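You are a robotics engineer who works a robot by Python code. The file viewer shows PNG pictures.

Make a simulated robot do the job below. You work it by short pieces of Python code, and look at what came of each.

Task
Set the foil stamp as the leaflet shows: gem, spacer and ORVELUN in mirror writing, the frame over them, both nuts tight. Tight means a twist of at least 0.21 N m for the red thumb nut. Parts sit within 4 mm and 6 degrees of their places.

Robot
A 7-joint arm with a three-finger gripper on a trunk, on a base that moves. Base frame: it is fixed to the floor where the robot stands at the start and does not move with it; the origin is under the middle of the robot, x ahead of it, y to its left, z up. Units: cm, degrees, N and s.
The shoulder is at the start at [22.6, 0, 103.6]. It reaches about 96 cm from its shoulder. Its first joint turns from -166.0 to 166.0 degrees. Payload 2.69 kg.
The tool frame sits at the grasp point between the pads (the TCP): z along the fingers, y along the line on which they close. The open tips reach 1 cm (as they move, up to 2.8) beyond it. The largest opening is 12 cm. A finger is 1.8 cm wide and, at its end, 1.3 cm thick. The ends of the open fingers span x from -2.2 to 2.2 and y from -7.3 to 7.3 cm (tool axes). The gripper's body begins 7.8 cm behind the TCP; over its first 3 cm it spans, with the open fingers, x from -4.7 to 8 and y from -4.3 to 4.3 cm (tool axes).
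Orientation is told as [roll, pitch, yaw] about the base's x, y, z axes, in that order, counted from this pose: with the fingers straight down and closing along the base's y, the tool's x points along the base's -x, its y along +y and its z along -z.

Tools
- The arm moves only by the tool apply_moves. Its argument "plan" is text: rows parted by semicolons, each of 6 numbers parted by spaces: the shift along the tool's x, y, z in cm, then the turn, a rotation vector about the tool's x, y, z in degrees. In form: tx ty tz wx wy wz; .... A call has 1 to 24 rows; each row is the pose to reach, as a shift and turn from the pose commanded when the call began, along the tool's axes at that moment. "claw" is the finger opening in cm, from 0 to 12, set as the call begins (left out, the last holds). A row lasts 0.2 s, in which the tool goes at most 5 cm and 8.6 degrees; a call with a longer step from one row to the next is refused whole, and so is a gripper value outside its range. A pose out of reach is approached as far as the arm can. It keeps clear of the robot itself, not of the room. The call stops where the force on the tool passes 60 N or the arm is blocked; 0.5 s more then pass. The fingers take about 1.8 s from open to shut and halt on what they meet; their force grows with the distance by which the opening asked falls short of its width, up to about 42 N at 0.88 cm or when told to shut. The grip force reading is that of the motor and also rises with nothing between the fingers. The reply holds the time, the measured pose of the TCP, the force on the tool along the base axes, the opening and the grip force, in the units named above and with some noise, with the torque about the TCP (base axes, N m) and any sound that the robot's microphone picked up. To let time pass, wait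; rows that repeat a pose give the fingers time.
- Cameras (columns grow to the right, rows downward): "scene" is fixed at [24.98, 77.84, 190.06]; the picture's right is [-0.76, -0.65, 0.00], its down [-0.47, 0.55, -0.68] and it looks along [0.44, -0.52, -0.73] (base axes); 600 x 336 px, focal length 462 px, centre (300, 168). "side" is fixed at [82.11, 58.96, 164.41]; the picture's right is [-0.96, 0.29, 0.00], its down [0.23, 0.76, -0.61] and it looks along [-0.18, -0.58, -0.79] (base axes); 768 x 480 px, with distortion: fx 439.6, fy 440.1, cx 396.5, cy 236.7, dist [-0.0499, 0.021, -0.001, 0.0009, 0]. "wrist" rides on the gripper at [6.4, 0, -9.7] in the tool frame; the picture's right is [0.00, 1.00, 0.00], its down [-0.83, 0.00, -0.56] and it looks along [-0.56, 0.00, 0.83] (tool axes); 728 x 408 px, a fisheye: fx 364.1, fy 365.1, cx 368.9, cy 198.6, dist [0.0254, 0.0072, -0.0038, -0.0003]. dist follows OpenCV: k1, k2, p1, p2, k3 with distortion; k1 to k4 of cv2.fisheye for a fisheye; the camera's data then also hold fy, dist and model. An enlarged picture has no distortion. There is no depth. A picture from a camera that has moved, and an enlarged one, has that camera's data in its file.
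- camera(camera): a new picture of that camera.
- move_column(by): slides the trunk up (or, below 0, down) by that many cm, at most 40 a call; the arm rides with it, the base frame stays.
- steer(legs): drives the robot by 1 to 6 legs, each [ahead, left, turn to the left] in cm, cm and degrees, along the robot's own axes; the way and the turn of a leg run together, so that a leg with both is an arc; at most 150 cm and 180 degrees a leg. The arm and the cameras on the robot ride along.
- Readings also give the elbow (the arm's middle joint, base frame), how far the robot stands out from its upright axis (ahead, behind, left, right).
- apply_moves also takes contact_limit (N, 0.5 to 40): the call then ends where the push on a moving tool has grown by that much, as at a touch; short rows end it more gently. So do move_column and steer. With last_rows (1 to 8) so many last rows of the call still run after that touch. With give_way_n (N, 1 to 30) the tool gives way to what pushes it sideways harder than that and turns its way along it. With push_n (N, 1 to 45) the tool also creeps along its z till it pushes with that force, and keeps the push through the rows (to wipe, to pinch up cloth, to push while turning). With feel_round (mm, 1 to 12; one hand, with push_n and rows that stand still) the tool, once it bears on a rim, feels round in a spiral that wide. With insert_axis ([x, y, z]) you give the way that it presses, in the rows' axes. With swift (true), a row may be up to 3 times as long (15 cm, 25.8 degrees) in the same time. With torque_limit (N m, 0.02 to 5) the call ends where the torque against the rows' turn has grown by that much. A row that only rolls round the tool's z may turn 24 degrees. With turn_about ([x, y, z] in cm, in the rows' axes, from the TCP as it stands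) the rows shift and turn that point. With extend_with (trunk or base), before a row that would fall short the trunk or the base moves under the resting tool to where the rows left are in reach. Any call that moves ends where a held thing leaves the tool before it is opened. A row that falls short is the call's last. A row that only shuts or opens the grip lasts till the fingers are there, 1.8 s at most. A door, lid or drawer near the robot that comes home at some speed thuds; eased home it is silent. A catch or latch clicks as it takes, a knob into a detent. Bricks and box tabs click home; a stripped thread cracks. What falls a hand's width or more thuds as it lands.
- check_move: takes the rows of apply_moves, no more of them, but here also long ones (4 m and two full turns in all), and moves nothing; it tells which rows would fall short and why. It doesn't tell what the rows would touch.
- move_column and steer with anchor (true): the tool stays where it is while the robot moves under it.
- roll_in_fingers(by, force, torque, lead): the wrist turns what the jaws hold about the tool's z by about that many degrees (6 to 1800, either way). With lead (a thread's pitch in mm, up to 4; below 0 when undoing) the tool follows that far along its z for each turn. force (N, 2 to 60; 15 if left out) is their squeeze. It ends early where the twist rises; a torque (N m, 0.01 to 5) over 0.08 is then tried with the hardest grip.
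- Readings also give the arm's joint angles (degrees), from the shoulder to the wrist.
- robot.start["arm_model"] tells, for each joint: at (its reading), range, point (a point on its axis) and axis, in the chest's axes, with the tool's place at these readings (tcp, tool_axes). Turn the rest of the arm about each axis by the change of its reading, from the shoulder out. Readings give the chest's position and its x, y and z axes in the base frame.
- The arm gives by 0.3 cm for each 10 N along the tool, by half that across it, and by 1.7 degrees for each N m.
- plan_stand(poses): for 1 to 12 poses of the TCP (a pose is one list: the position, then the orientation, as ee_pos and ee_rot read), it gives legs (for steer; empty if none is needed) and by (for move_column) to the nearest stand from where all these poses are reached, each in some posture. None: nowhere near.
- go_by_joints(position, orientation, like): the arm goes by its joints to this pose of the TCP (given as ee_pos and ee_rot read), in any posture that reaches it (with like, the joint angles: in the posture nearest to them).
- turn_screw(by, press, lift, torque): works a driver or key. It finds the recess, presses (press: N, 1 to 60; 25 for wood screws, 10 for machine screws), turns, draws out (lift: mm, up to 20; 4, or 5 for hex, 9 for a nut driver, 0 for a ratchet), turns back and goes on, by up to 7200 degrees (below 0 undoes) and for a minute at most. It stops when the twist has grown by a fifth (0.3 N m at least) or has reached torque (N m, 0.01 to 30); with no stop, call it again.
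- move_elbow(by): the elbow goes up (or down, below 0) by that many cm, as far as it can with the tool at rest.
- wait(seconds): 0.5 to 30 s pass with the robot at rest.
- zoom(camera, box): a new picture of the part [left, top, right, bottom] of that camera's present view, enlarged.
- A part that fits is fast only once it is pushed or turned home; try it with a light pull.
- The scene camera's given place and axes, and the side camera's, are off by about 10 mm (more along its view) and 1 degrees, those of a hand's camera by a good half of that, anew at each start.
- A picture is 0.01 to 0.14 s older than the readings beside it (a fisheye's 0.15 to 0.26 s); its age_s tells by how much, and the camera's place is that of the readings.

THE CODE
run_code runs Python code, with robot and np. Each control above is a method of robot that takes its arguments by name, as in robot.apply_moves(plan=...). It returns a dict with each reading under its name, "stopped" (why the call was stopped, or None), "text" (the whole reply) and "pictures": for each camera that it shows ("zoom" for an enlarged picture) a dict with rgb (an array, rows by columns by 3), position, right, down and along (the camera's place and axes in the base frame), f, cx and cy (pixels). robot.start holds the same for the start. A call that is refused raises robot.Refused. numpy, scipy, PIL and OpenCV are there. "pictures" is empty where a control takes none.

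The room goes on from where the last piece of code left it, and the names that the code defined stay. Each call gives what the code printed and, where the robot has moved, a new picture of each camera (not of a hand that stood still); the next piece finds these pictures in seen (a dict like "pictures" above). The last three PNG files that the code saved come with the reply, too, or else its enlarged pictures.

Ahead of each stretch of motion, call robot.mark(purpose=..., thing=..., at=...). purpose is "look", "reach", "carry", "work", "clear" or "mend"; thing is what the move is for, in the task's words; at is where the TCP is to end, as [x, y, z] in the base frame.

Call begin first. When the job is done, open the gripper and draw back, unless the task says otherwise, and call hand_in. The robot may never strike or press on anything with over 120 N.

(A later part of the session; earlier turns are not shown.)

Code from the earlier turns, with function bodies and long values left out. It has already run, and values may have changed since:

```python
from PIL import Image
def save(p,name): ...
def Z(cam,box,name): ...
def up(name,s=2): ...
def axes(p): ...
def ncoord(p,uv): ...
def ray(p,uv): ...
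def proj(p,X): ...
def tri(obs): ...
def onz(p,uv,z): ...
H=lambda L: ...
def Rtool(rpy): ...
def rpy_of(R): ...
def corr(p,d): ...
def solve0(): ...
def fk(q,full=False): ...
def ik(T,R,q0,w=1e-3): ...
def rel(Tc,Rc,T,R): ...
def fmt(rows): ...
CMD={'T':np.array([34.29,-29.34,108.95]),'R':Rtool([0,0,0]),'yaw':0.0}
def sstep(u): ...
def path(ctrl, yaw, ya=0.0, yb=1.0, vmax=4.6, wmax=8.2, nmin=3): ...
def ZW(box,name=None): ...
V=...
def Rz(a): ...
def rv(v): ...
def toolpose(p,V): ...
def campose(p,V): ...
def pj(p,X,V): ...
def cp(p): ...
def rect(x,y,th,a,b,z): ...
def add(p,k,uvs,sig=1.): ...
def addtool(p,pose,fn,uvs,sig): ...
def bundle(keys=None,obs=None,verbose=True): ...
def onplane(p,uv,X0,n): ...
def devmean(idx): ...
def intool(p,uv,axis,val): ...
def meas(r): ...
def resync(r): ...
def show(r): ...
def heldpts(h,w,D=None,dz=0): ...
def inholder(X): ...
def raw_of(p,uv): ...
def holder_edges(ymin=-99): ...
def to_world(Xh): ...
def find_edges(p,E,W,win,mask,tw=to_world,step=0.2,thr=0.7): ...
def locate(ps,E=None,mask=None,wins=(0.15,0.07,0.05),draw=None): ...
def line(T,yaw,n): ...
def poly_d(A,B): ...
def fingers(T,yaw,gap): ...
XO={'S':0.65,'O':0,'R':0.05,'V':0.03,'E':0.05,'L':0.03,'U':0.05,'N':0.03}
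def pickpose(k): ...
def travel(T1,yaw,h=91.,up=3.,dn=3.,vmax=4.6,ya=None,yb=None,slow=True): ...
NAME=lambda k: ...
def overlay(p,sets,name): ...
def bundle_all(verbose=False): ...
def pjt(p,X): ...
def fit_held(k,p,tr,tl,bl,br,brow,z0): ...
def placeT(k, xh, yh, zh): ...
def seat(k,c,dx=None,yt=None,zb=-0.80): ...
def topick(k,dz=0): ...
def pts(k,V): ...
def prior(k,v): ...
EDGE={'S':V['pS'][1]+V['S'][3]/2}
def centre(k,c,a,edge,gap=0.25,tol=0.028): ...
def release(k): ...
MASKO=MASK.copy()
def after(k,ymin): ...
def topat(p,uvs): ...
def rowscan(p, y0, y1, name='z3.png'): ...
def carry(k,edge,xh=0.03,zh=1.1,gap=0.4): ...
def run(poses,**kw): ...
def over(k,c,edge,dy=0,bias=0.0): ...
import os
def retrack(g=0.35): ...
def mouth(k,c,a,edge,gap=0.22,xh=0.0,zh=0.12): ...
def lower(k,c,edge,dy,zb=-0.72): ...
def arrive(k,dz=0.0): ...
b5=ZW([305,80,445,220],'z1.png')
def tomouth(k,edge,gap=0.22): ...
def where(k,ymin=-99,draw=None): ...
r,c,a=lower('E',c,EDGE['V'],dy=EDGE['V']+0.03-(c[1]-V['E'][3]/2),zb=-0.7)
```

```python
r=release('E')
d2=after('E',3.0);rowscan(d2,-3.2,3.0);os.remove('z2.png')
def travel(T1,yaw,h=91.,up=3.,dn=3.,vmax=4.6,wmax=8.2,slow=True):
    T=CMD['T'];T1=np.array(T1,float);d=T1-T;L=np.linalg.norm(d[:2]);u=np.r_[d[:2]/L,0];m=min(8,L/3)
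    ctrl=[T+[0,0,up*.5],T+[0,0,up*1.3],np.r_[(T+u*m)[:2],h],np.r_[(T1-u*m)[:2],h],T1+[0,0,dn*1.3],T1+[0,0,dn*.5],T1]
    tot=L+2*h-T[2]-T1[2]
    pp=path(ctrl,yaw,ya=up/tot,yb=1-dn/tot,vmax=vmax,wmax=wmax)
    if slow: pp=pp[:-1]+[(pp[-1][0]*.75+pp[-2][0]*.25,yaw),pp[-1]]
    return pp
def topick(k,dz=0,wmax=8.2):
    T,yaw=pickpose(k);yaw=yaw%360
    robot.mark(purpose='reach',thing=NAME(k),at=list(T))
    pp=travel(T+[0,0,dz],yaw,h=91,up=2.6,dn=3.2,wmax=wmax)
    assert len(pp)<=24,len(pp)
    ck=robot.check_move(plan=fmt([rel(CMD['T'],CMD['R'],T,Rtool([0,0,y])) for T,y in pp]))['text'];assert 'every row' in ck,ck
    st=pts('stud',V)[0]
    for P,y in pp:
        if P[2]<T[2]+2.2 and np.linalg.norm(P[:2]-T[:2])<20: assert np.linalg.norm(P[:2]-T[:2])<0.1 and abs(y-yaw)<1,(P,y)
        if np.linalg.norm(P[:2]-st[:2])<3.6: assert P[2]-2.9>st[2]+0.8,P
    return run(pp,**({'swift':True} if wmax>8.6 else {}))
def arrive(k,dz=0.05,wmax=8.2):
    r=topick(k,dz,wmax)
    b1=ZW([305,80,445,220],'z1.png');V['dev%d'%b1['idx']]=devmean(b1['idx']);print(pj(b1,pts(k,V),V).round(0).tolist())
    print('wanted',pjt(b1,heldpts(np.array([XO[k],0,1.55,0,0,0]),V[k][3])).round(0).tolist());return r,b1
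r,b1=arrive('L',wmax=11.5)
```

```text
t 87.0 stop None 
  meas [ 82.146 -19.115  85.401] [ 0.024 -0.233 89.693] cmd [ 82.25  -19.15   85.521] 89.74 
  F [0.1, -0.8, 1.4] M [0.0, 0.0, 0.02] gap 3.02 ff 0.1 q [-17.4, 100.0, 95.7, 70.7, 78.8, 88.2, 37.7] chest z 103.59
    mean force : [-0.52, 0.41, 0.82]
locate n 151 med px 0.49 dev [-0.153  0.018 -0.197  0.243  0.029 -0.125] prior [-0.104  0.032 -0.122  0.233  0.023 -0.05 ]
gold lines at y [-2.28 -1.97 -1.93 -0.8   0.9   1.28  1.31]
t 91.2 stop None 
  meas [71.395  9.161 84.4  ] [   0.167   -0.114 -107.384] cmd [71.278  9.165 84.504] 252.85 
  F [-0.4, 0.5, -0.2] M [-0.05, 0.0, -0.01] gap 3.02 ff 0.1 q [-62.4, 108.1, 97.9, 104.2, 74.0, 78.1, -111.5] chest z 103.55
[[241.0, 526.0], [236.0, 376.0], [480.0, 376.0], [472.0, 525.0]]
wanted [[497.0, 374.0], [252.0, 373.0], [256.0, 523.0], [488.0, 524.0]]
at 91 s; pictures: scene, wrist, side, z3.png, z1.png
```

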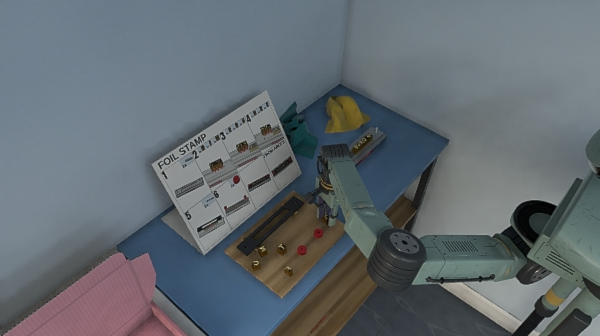

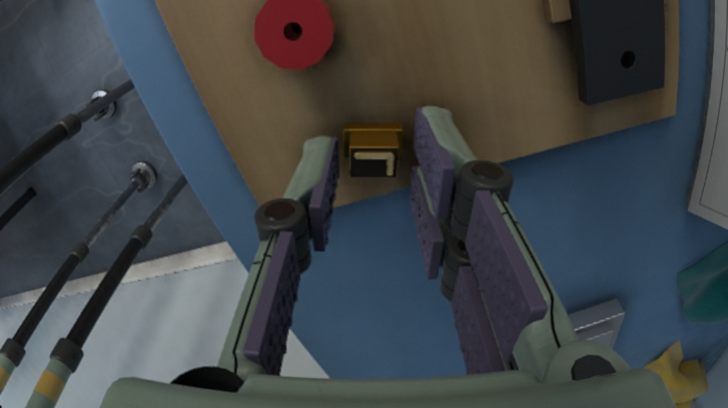

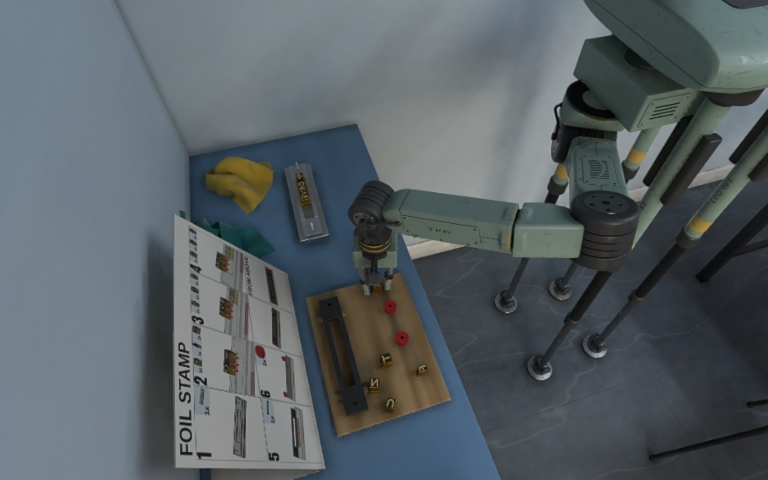

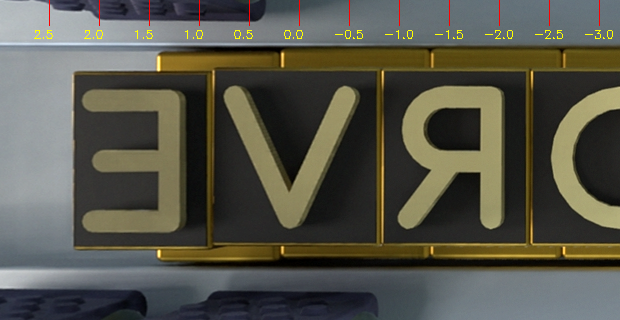

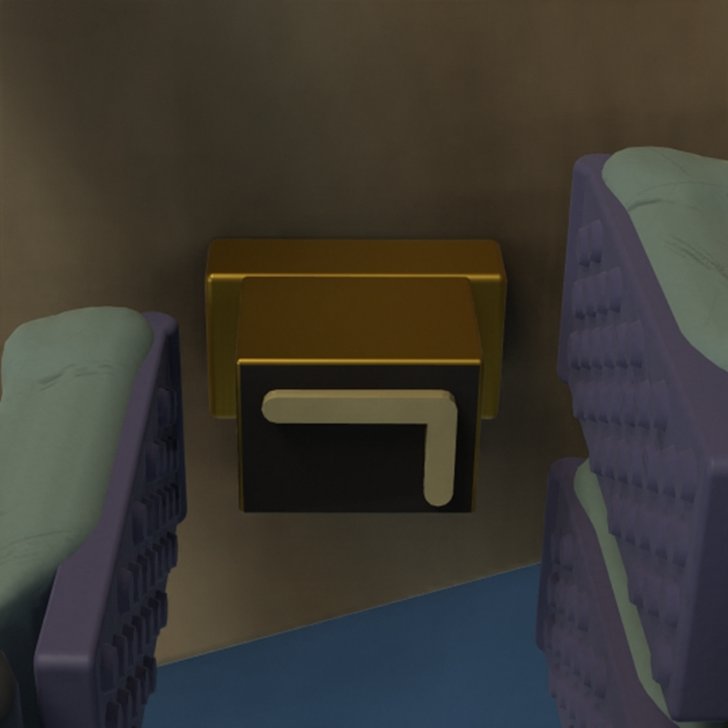

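```python
EDGE['E']=2.26
r=run([(CMD['T'],CMD['yaw'])],claw=0.8)
b5=ZW([305,80,445,220],'z1.png')
```

```text
t 92.1 stop None 
  meas [71.342  9.109 84.406] [   0.098   -0.213 -107.458] cmd [71.278  9.165 84.504] 252.85 
  F [0.0, -0.1, 1.9] M [-0.03, 0.0, 0.03] gap 1.81 ff 37.1 q [-62.4, 108.1, 97.9, 104.3, 73.9, 78.1, -111.5] chest z 103.55
    mean force : [-0.05, 0.12, 0.87]
at 92 s; pictures: scene, wrist, side, z1.png
```

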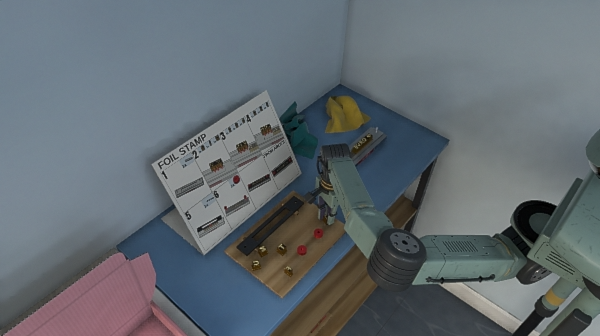

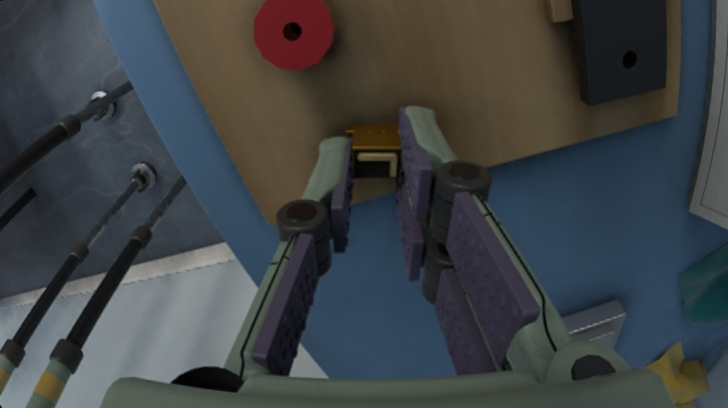

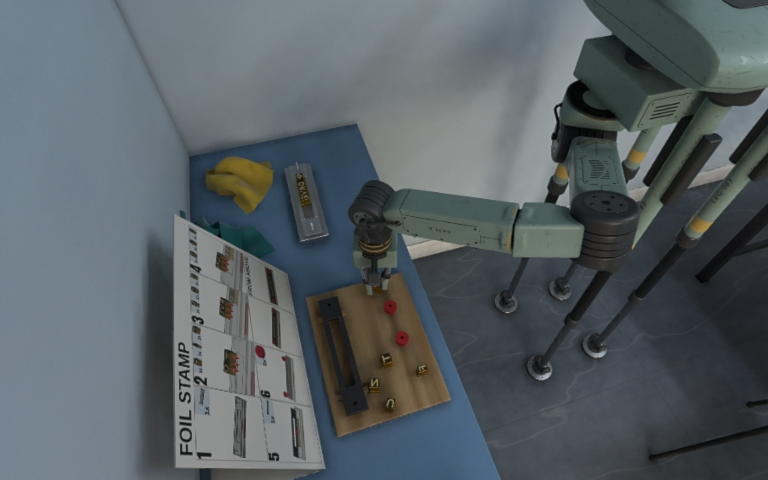

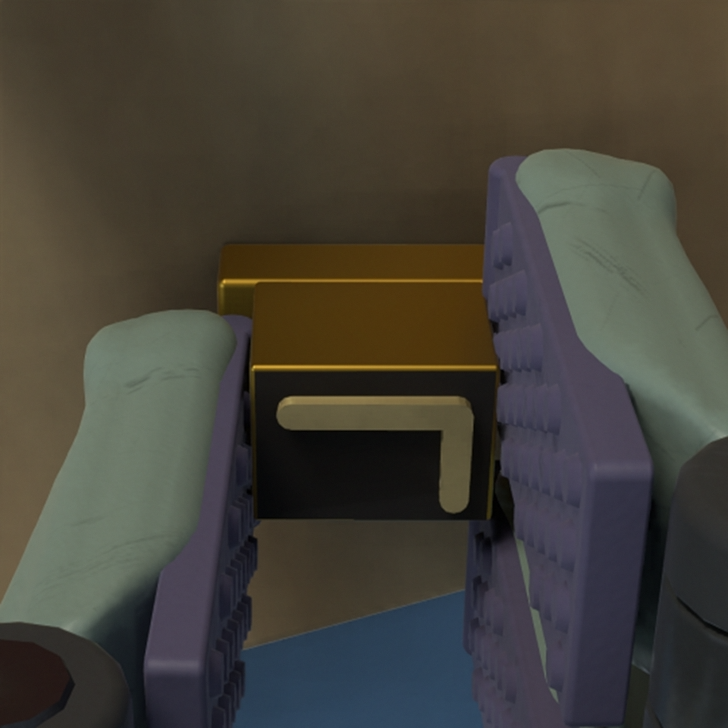

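```python
fit_held('L',b5,(498,368),(251,368),(254,520),(491,520),244,1.52)
def carry(k,edge,xh=0.03,zh=1.1,gap=0.4,wmax=8.2):
    robot.mark(purpose='carry',thing=NAME(k),at=list(placeT(k,0,edge+V[k][3]/2,-0.7)))
    pp=travel(placeT(k,xh,edge+V[k][3]/2+gap,zh),90.3+V['h'+k][5],h=91.5,up=2.8,dn=1.6,vmax=4.4,wmax=wmax)
    assert len(pp)<=24,len(pp)
    st=pts('stud',V)[0];P=np.array([CMD['T']]+[p for p,y in pp])
    for A,B in zip(P[:-1],P[1:]):
        for t in np.linspace(0,1,6):
            Q=A+t*(B-A)
            if np.linalg.norm(Q[:2]-st[:2])<3.2: assert Q[2]-3.9>st[2]+0.8,Q
    return run(pp,**({'swift':True} if wmax>8.6 else {}))
def tomouth(k,edge,gap=0.22,wmax=8.2):
    r=carry(k,edge,xh=-0.17,zh=1.2,gap=gap+0.1,wmax=wmax);assert not r['stopped']
    c,a=where(k,ymin=edge+2.5);retrack(0.3)
    r=mouth(k,c,a,edge,gap,xh=0.07,zh=0.15)
    c,a=where(k,ymin=edge+2.5);return r,c,a
r,c,a=tomouth('L',EDGE['E'],wmax=11)
d1=ZW([305,80,445,220],'z1.png')
if not r['stopped'] and -0.15<c[0]<0.05 and c[1]-V['L'][3]/2>EDGE['E']+0.08:
    r,c,a=lower('L',c,EDGE['E'],dy=EDGE['E']+0.07-(c[1]-V['L'][3]/2),zb=-0.78)
    d2=ZW([305,80,445,220],'z1.png')
```

```text
held L [ 0.512 -0.001  1.468 -0.023 -0.09  -0.188  1.266] res [ 0.1 -0.1  0.2  0.1  0.8 -0.  -1.1 -0.2  0.1 -0.9]
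t 96.4 stop None 
  meas [ 82.016 -17.263  87.323] [-0.158  0.17  90.266] cmd [ 81.91  -17.329  87.28 ] 90.11 
  F [0.0, 0.0, -0.3] M [-0.03, -0.02, 0.01] gap 1.81 ff 37.0 q [-20.4, 98.7, 90.4, 72.5, 81.6, 92.0, 37.5] chest z 103.55
locate n 141 med px 0.77 dev [ 0.045 -0.002 -0.113 -0.208 -0.146  0.115] prior [ 0.109  0.068  0.046 -0.17  -0.159  0.155]
L bottom centre in holder [-0.115  3.197  1.089] edges y 2.564 3.830 ang 0.22
t 98.0 stop None 
  meas [ 82.043 -17.422  86.235] [-0.025  0.138 90.27 ] cmd [ 82.128 -17.393  86.315] 90.0 
  F [0.9, 0.2, -0.5] M [0.0, -0.01, 0.01] gap 1.81 ff 36.9 q [-20.2, 97.9, 91.0, 72.5, 82.1, 91.3, 37.4] chest z 103.55
locate n 148 med px 0.78 dev [-0.081 -0.061 -0.235 -0.138 -0.023  0.244] prior [-0.083 -0.025 -0.075 -0.138 -0.026  0.27 ]
L bottom centre in holder [-0.031  3.079  0.002] edges y 2.446 3.712 ang 0.24
t 99.9 stop None 
  meas [ 82.079 -17.497  85.523] [-0.142  0.216 90.234] cmd [ 82.091 -17.509  85.534] 90.0 
  F [1.5, -0.2, 0.5] M [0.0, 0.0, 0.0] gap 1.81 ff 37.3 q [-20.2, 97.4, 91.4, 72.8, 82.5, 90.6, 37.2] chest z 103.55
locate n 144 med px 0.90 dev [-0.078  0.006 -0.122 -0.194 -0.133  0.247] prior [-0.017  0.009 -0.006 -0.215 -0.143  0.234]
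L bottom centre in holder [-0.058  3.026 -0.667] edges y 2.393 3.660 ang 0.24
at 100 s; pictures: scene, wrist, side, z1.png
```

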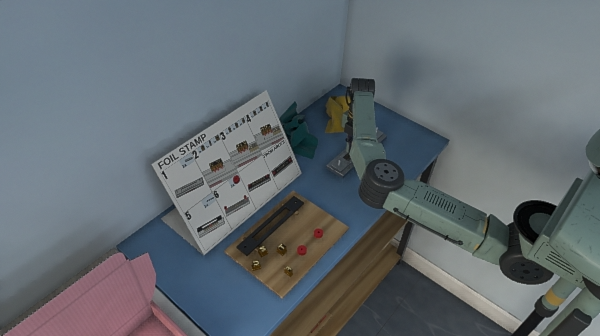

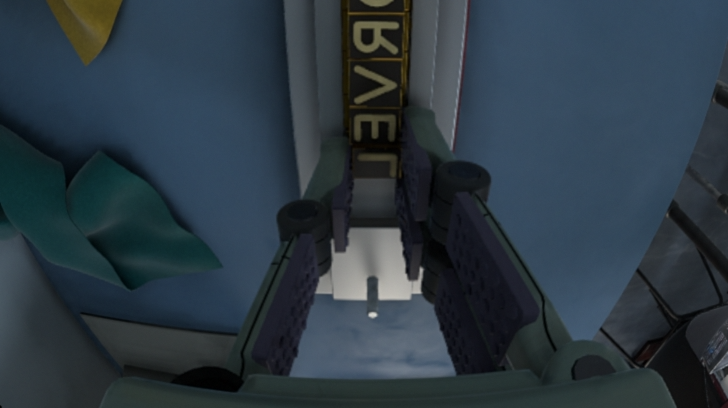

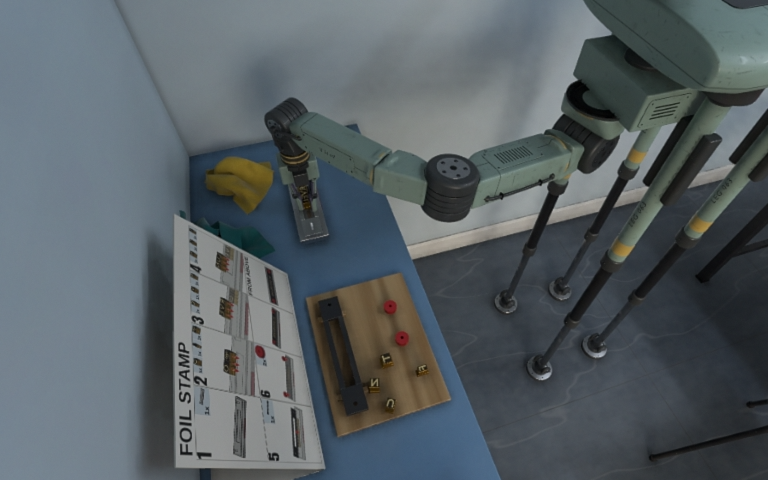

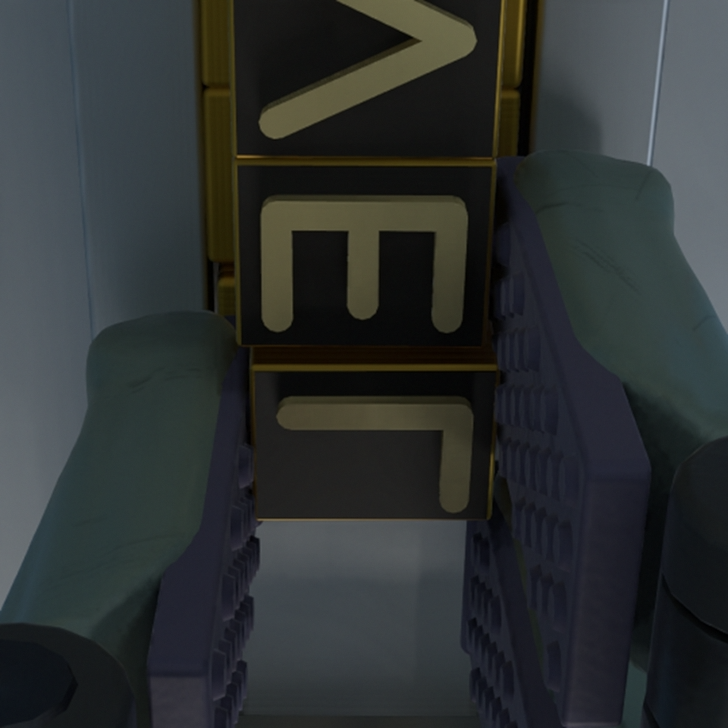

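```python
for k,others in (('U','NTF'),('N','TF')):
    T,yaw=pickpose(k);ob={j:pts(j,V)[:,:2] for j in others};ob['frame']=pts('fc',V)[:,:2]
    print(k,sorted([(round(min(poly_d(f,o) for f in fingers(T,yaw,3.05)),2),j) for j,o in ob.items()])[:2])
r=release('L')
def after(k,ymin):
    n1=ZW([285,0,465,140]);n2=ZW([310,180,435,340]);locate([n1,n2],E=holder_edges(min(7,ymin)),mask=MASKO,wins=(0.2,0.12,0.07,0.05))
    return ZW([280,25,470,215])
d2=after('L',4.4);rowscan(d2,-1.8,4.4)
r,b1=arrive('U')
```

```text
U [(0.83, 'N'), (3.05, 'frame')]
N [(0.68, 'T'), (0.77, 'frame')]
t 100.7 stop None 
  meas [ 82.083 -17.461  85.521] [-0.09   0.146 89.833] cmd [ 82.091 -17.509  85.534] 90.0 
  F [0.1, -0.3, 0.5] M [0.03, 0.01, 0.0] gap 3.02 ff 0.0 q [-20.2, 97.4, 91.4, 72.7, 82.5, 90.7, 37.7] chest z 103.55
    mean force : [0.34, 0.3, 0.2]
locate n 125 med px 0.70 dev [-0.111 -0.023 -0.139 -0.208 -0.078 -0.291] prior [-0.009  0.049 -0.006 -0.147 -0.089 -0.167]
gold lines at y [-0.77  0.93  1.29  2.32  2.72  3.57]
t 104.5 stop None 
  meas [75.541 34.746 84.714] [ -0.286  -0.209 148.777] cmd [75.684 34.716 84.504] 148.72 
  F [0.9, -0.6, -0.6] M [-0.01, 0.01, -0.02] gap 3.02 ff 0.0 q [-67.6, 96.4, 91.9, 68.7, 83.7, 90.6, 30.2] chest z 103.6
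[[252.0, 515.0], [248.0, 333.0], [490.0, 334.0], [479.0, 516.0]]
wanted [[497.0, 372.0], [252.0, 372.0], [256.0, 553.0], [486.0, 554.0]]
at 105 s; pictures: scene, wrist, side, z3.png, z1.png
```

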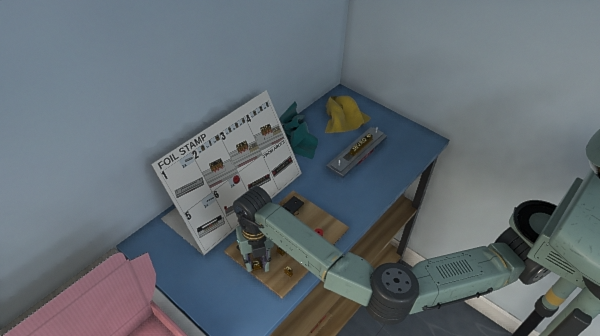

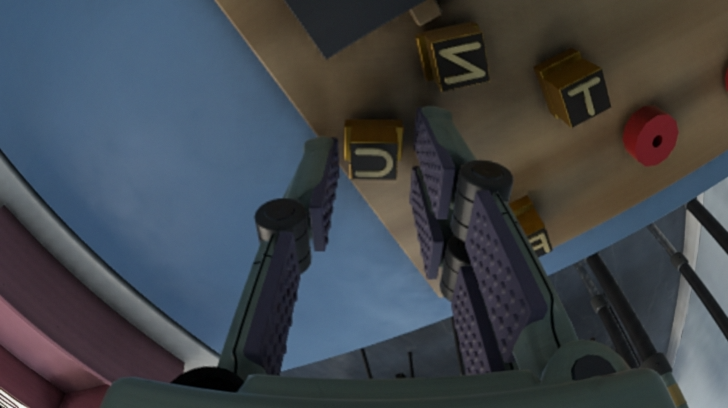

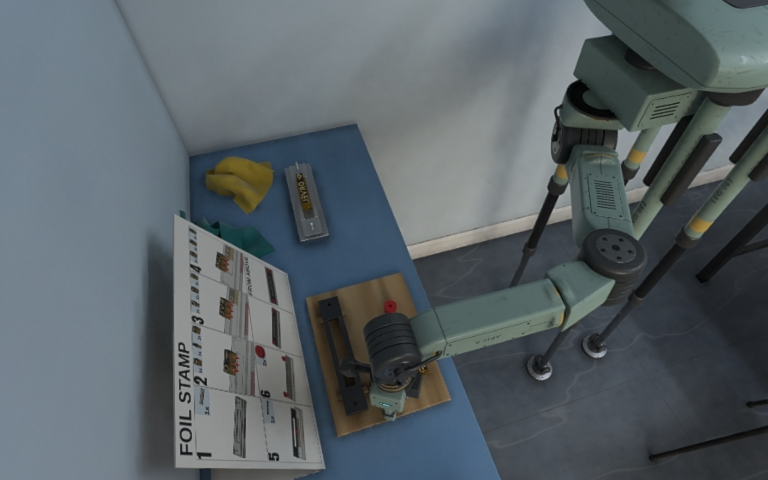

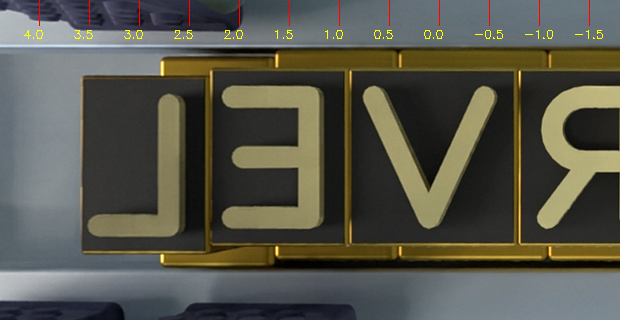

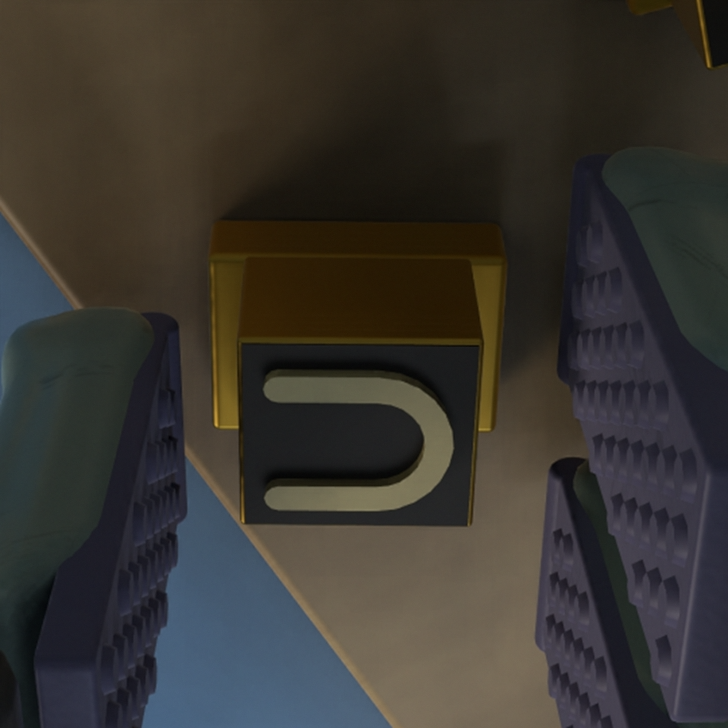

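```python
EDGE['L']=3.58
retrack(0.3)
T=CMD['T']+[0,0,-0.2]+CMD['R'][:,1]*(-0.06)+CMD['R'][:,0]*0.08
r=run([(T,CMD['yaw']-0.3)])
r=run([(CMD['T'],CMD['yaw'])],claw=0.8)
b5=ZW([305,80,445,220],'z1.png')
```

```text
t 105.4 stop None 
  meas [75.702 34.749 84.496] [ -0.115   0.058 148.373] cmd [75.74  34.735 84.367] 148.42 
  F [-0.5, -0.7, 0.5] M [0.01, 0.01, 0.03] gap 3.02 ff 0.1 q [-67.4, 96.1, 91.9, 68.2, 83.7, 90.4, 30.9] chest z 103.6
t 106.3 stop None 
  meas [75.681 34.757 84.456] [ -0.099  -0.04  148.384] cmd [75.74  34.735 84.367] 148.42 
  F [0.6, 0.4, 0.8] M [0.02, 0.01, -0.02] gap 1.8 ff 38.7 q [-67.4, 96.1, 92.0, 68.2, 83.7, 90.4, 30.9] chest z 103.6
    mean force : [-0.18, -0.26, 0.0]
at 106 s; pictures: scene, wrist, side, z1.png
```

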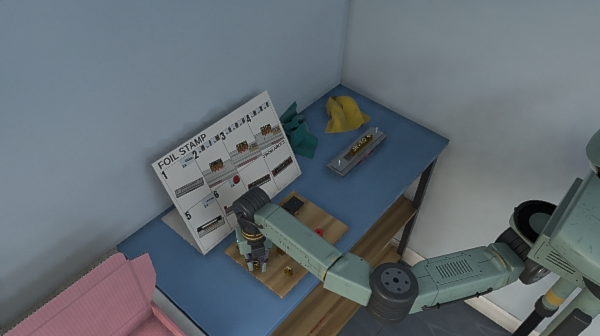

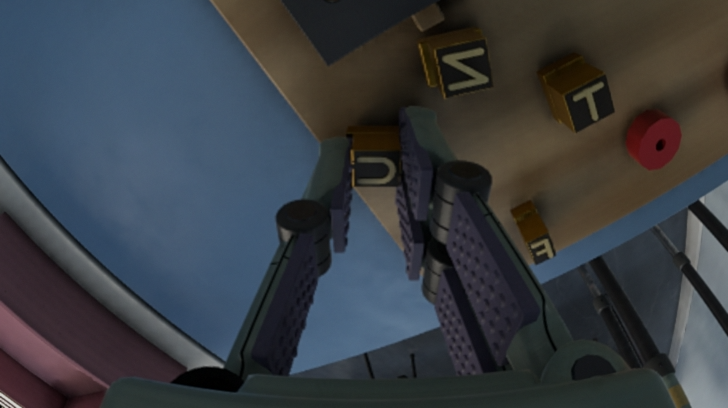

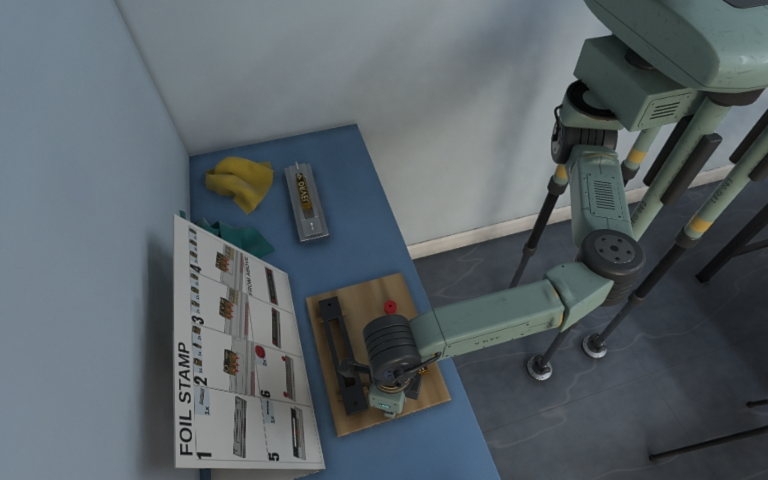

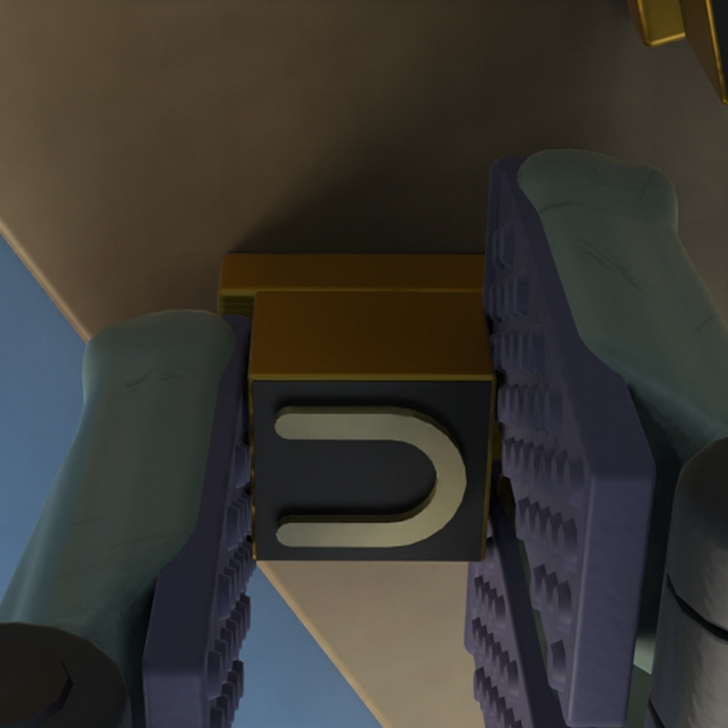

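```python
fit_held('U',b5,(496,377),(250,377),(254,560),(486,561),253,1.52)
def mouth(k,c,a,edge,gap=0.22,xh=0.0,zh=0.12,xp=-0.24):
    T=CMD['T'].copy();y=CMD['yaw'];dy=edge+gap+V[k][3]/2-c[1];dz=zh-c[2]-0.04;x0=min(0,xp-c[0]);x1=xh-c[0]
    f=[(x0*.8,0.35),(x0,0.75),(x0,0.97),(x0+(x1-x0)*.55,1),(x0+(x1-x0)*.92,1),(x1,1)]
    return run([(T+[x,q*dy,q*dz],y-0.5*a*q) for x,q in f],contact_limit=5)
def tomouth(k,edge,gap=0.22,wmax=8.2):
    r=carry(k,edge,xh=-0.2,zh=1.2,gap=gap+0.1,wmax=wmax);assert not r['stopped']
    c,a=where(k,ymin=edge+2.5);retrack(0.3)
    r=mouth(k,c,a,edge,gap,xh=0.07,zh=0.2)
    c,a=where(k,ymin=edge+2.5);return r,c,a
r,c,a=tomouth('U',EDGE['L'])
d1=ZW([305,80,445,220],'z1.png')
if not r['stopped'] and -0.15<c[0]<0.05 and c[1]-V['U'][3]/2>EDGE['L']+0.08:
    r,c,a=lower('U',c,EDGE['L'],dy=EDGE['L']+0.03-(c[1]-V['U'][3]/2),zb=-0.8)
    d2=ZW([305,80,445,220],'z2.png')
```

```text
held U [ 0.287 -0.012  1.482 -0.025 -0.225 -0.057  1.555] res [-0.   0.2  0.2 -0.   0.4  0.1 -0.6 -0.4  0.1 -0.6]
t 110.2 stop None 
  meas [ 81.99  -16.241  87.301] [ 0.208  0.185 90.299] cmd [ 81.865 -16.095  87.294] 90.24 
  F [0.5, -0.1, -0.7] M [0.0, -0.03, 0.01] gap 1.8 ff 38.5 q [-21.6, 98.9, 90.7, 73.1, 81.0, 91.9, 38.1] chest z 103.6
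locate n 135 med px 0.66 dev [ 0.079 -0.172 -0.112 -0.169  0.216  0.085] prior [ 0.122 -0.15   0.01  -0.186  0.207  0.056]
U bottom centre in holder [-0.136  4.494  1.089] edges y 3.716 5.271 ang 0.19
t 111.7 stop None 
  meas [ 82.068 -15.948  86.422] [-0.188 -0.128 89.918] cmd [ 82.107 -16.056  86.369] 90.15 
  F [0.6, -0.1, -0.5] M [0.01, 0.0, 0.02] gap 1.8 ff 38.8 q [-22.0, 98.4, 91.3, 73.7, 81.8, 91.1, 38.4] chest z 103.6
locate n 133 med px 0.95 dev [-0.226  0.019 -0.151  0.093 -0.167 -0.268] prior [-0.038  0.11   0.058  0.128 -0.188 -0.229]
U bottom centre in holder [-0.174  4.741  0.123] edges y 3.963 5.518 ang -0.26
at 112 s; pictures: scene, wrist, side, z1.png
```

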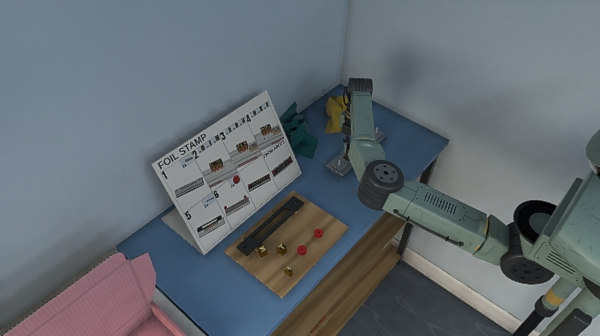

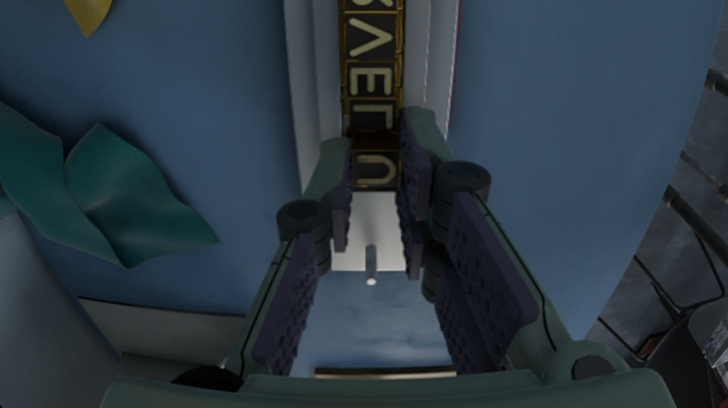

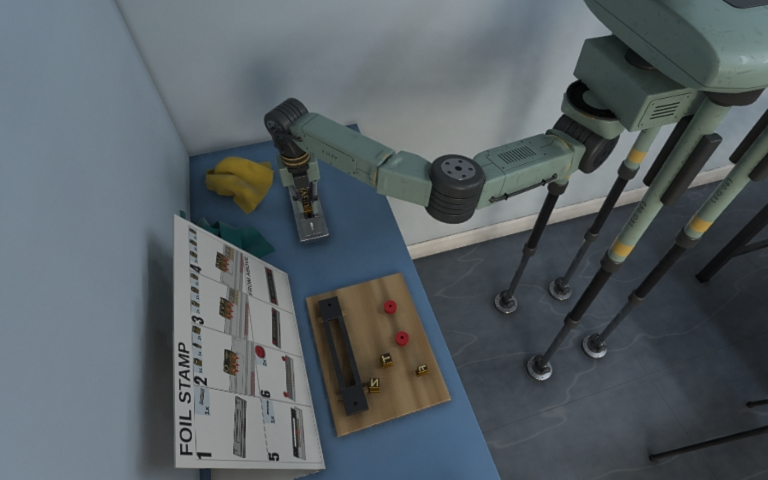

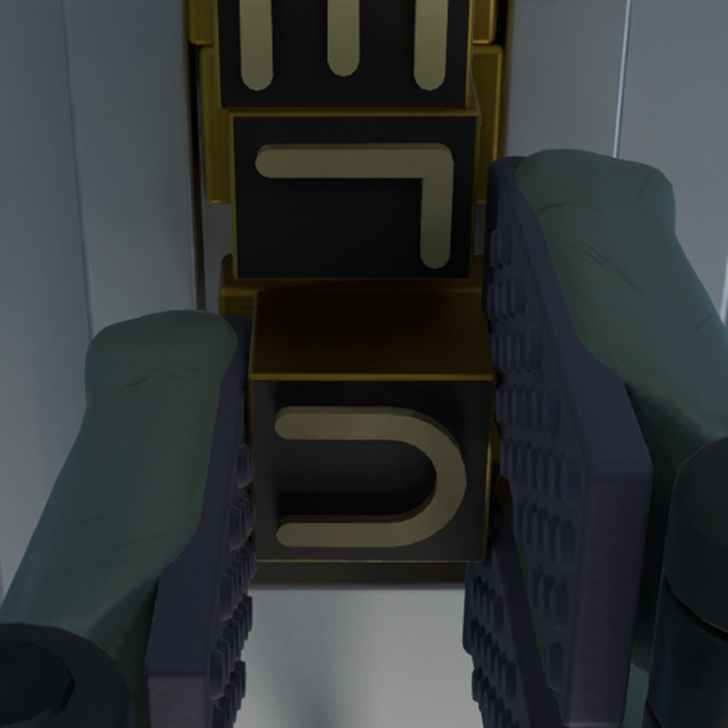

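```python
r,c,a=lower('U',c,EDGE['L'],dy=EDGE['L']+0.03-(c[1]-V['U'][3]/2),zb=-0.8)
d2=ZW([305,80,445,220],'z2.png')
```

```text
t 113.8 stop None 
  meas [ 82.143 -16.344  85.426] [ 0.159 -0.236 89.797] cmd [ 82.22  -16.41   85.446] 90.15 
  F [-4.1, 0.6, 1.0] M [-0.01, 0.07, -0.06] gap 1.8 ff 38.7 q [-21.2, 97.6, 91.9, 73.0, 82.2, 90.7, 38.5] chest z 103.6
locate n 133 med px 0.66 dev [-0.147  0.05  -0.113  0.245  0.171 -0.346] prior [-0.076  0.063 -0.017  0.236  0.159 -0.349]
U bottom centre in holder [-0.007  4.428 -0.763] edges y 3.650 5.205 ang -0.33
at 114 s; pictures: scene, wrist, side, z2.png
```

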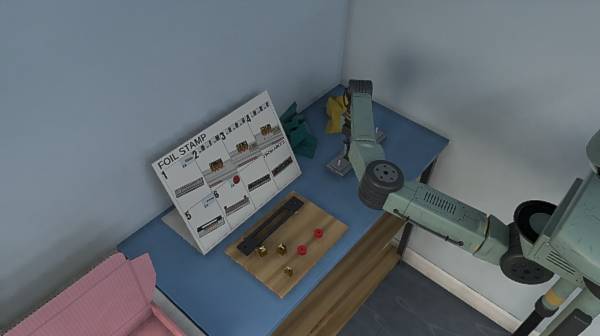

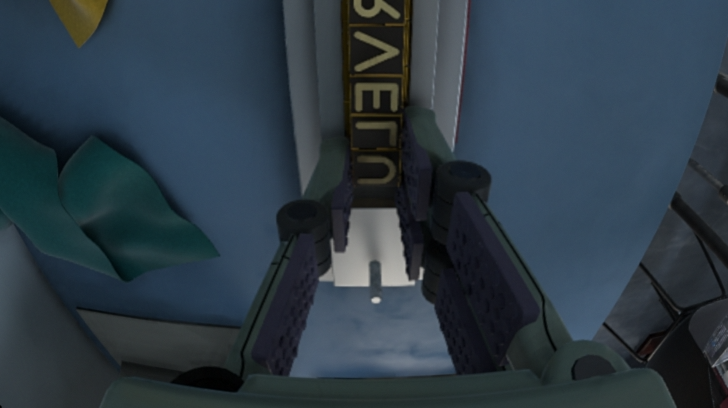

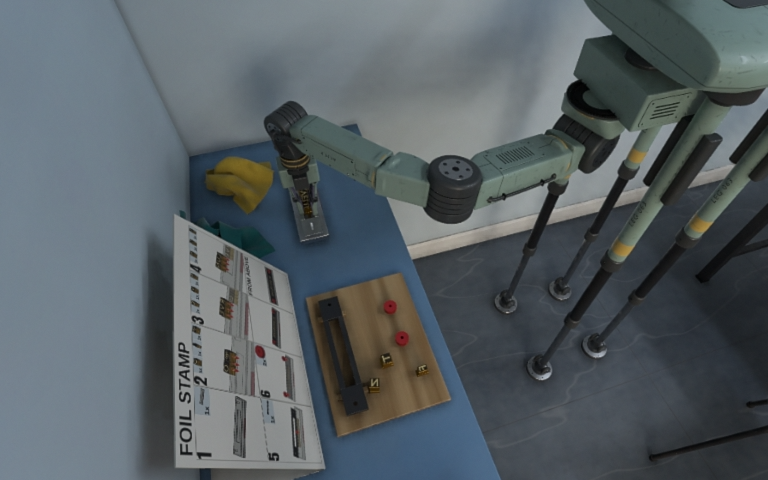

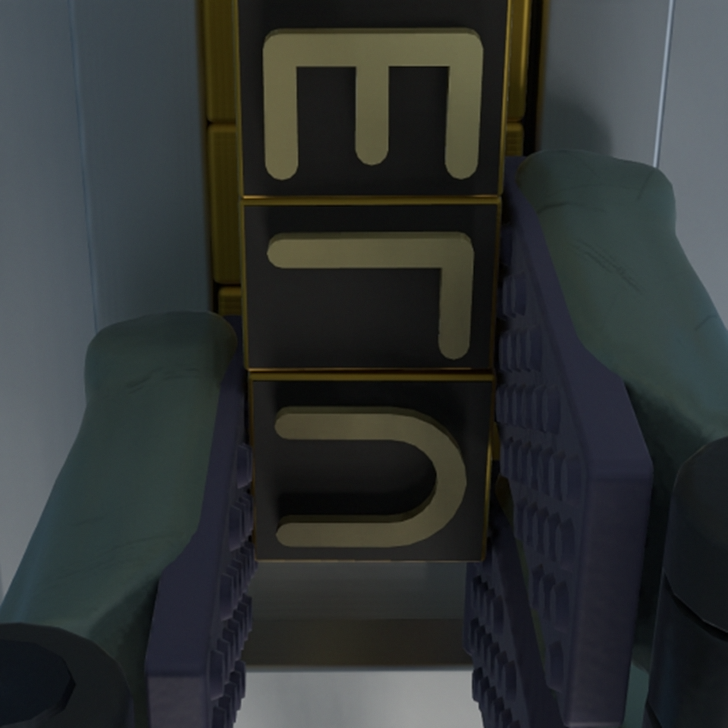

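```python
r=release('U')
d2=after('U',7);rowscan(d2,0,6.2)
u1=ZW([290,130,460,310],'z2.png')
u3=Z('side',[288,195,336,240]);u3['cam']='side'
r,b1=arrive('N',dz=-0.03)
```

```text
t 114.8 stop None 
  meas [ 82.126 -16.339  85.424] [ 0.183 -0.106 89.798] cmd [ 82.22  -16.41   85.446] 90.15 
  F [-0.1, 0.3, 0.1] M [-0.02, 0.03, 0.01] gap 3.04 ff 0.0 q [-21.3, 97.6, 91.9, 73.1, 82.1, 90.6, 38.5] chest z 103.6
    mean force : [-0.3, -0.03, -0.36]
locate n 114 med px 0.56 dev [-0.129  0.04  -0.107  0.103  0.189 -0.382] prior [-0.094  0.068 -0.02   0.107  0.183 -0.348]
gold lines at y [0.92 1.27 1.31 1.33 2.31 2.62 3.62 4.08 4.83]
Traceback (most recent call last):
  File "code67", line 5, in <module>
    u3=Z('side',[288,195,336,240]);u3['cam']='side'
TypeError: Z() missing 1 required positional argument: 'name'
at 115 s; pictures: scene, wrist, side, z3.png, z2.png
```

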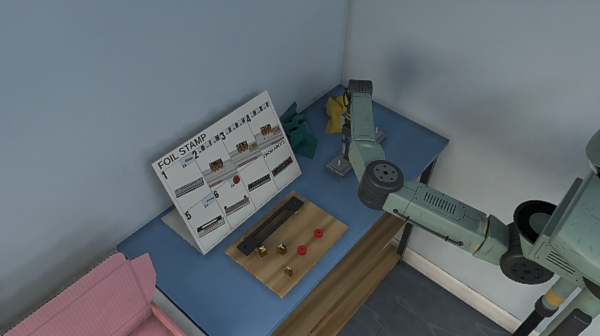

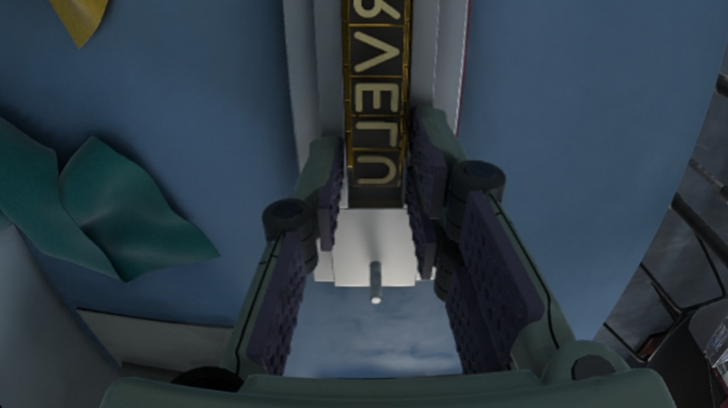

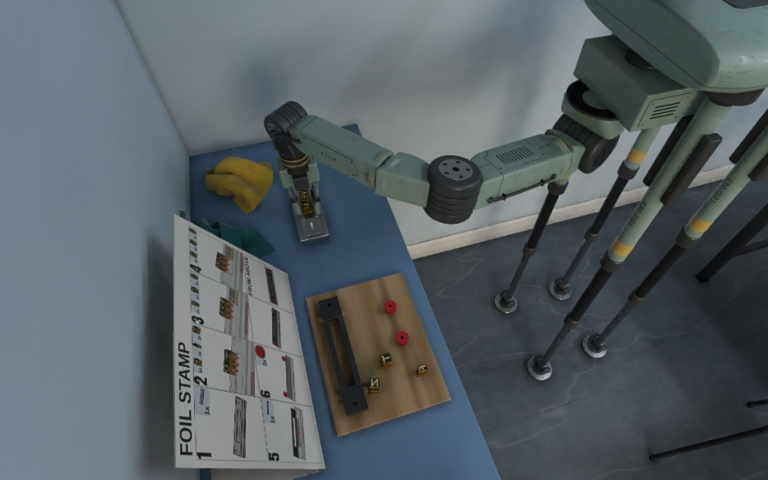

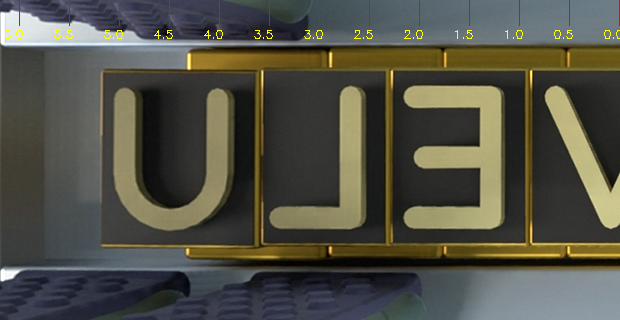

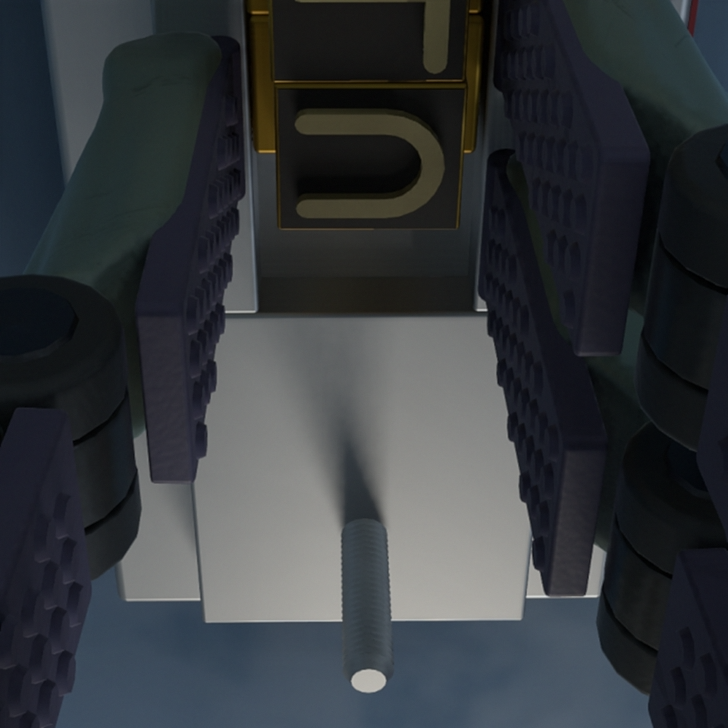

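```python
hz=V['hold'][3]
print(inholder([onz(cp(u1),(267,154),hz-0.06),onz(cp(u1),(368,230),hz+1.52),onz(cp(u1),(258,314),hz),onz(cp(u1),(475,313),hz),onz(cp(u1),(369,680),hz+2.406),onz(cp(u1),(204,623),hz),onz(cp(u1),(524,621),hz)]))
u3=Z('side',[288,195,336,240],'z3.png');u3['cam']='side'
print(pj(u3,to_world([[1.24,7.287,0],[-1.24,7.287,0],[0.92,5.17,1.52],[-0.85,5.17,1.52],[0,10.79,2.406]]),V))
r,b1=arrive('N',dz=-0.03)
```

```text
[[ 1.074  5.221 -0.06 ]
 [ 0.026  5.195  1.52 ]
 [ 1.242  7.299  0.   ]
 [-1.268  7.306  0.   ]
 [-0.012 10.778  2.406]
 [ 2.158 12.474  0.   ]
 [-2.2   12.483  0.   ]]
[[307.882 259.92 ]
 [415.248 235.549]
 [294.821 146.167]
 [371.519 129.114]
 [374.097 293.577]]
t 118.2 stop None 
  meas [77.613 30.14  84.528] [  0.184   0.271 164.614] cmd [77.545 30.123 84.424] 164.55 
  F [0.2, 0.4, -0.7] M [0.02, -0.01, 0.0] gap 3.0 ff 0.0 q [-64.1, 98.0, 94.3, 70.6, 80.8, 88.4, 9.3] chest z 103.6
[[260.0, 574.0], [256.0, 371.0], [498.0, 372.0], [486.0, 574.0]]
wanted [[497.0, 372.0], [252.0, 371.0], [257.0, 576.0], [485.0, 576.0]]
at 118 s; pictures: scene, wrist, side, z3.png, z1.png
```

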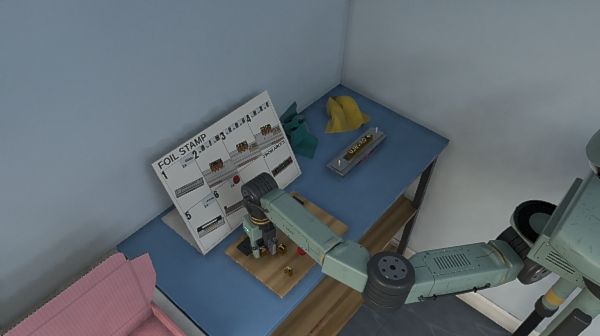

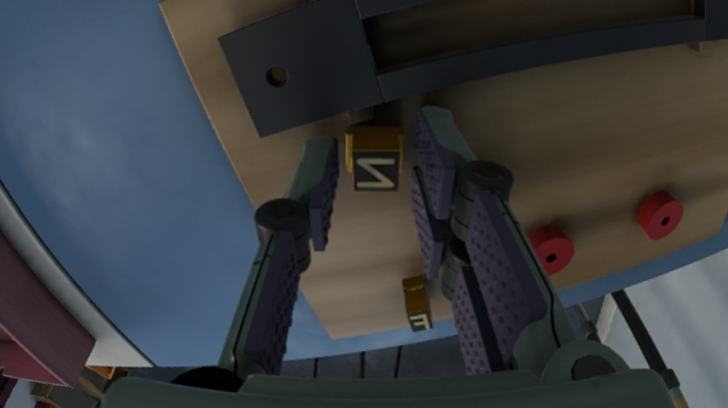

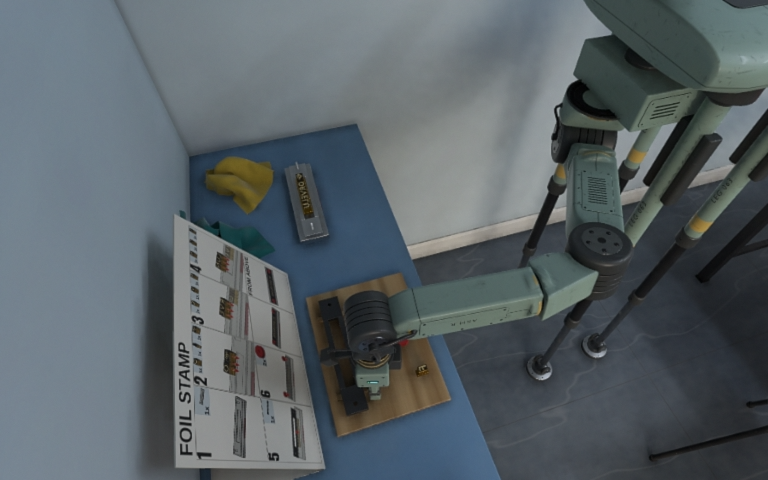

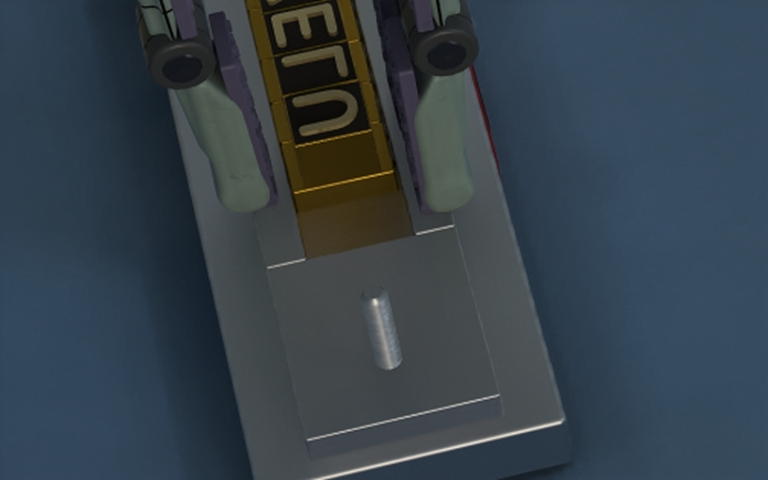

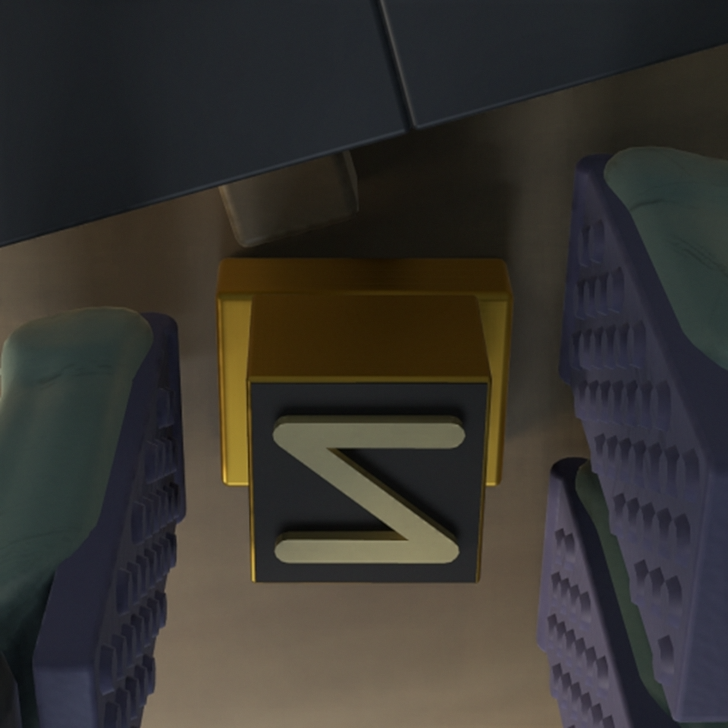

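```python
EDGE['U']=5.21
r=run([(CMD['T'],CMD['yaw'])],claw=0.8)
b5=ZW([305,80,445,220],'z1.png')
b2=ZW([210,0,410,150]);Image.fromarray(np.clip(b2['rgb']*2.,0,255).astype(np.uint8)).save('z2.png')
```

```text
t 119.2 stop None 
  meas [77.646 30.123 84.518] [  0.168   0.37  164.614] cmd [77.545 30.123 84.424] 164.55 
  F [-0.1, -0.2, -0.2] M [0.01, -0.01, -0.01] gap 1.82 ff 36.5 q [-64.1, 98.0, 94.3, 70.6, 80.8, 88.3, 9.3] chest z 103.6
    mean force : [-0.05, 0.05, -0.03]
at 119 s; pictures: scene, wrist, side, z1.png, z2.png
```

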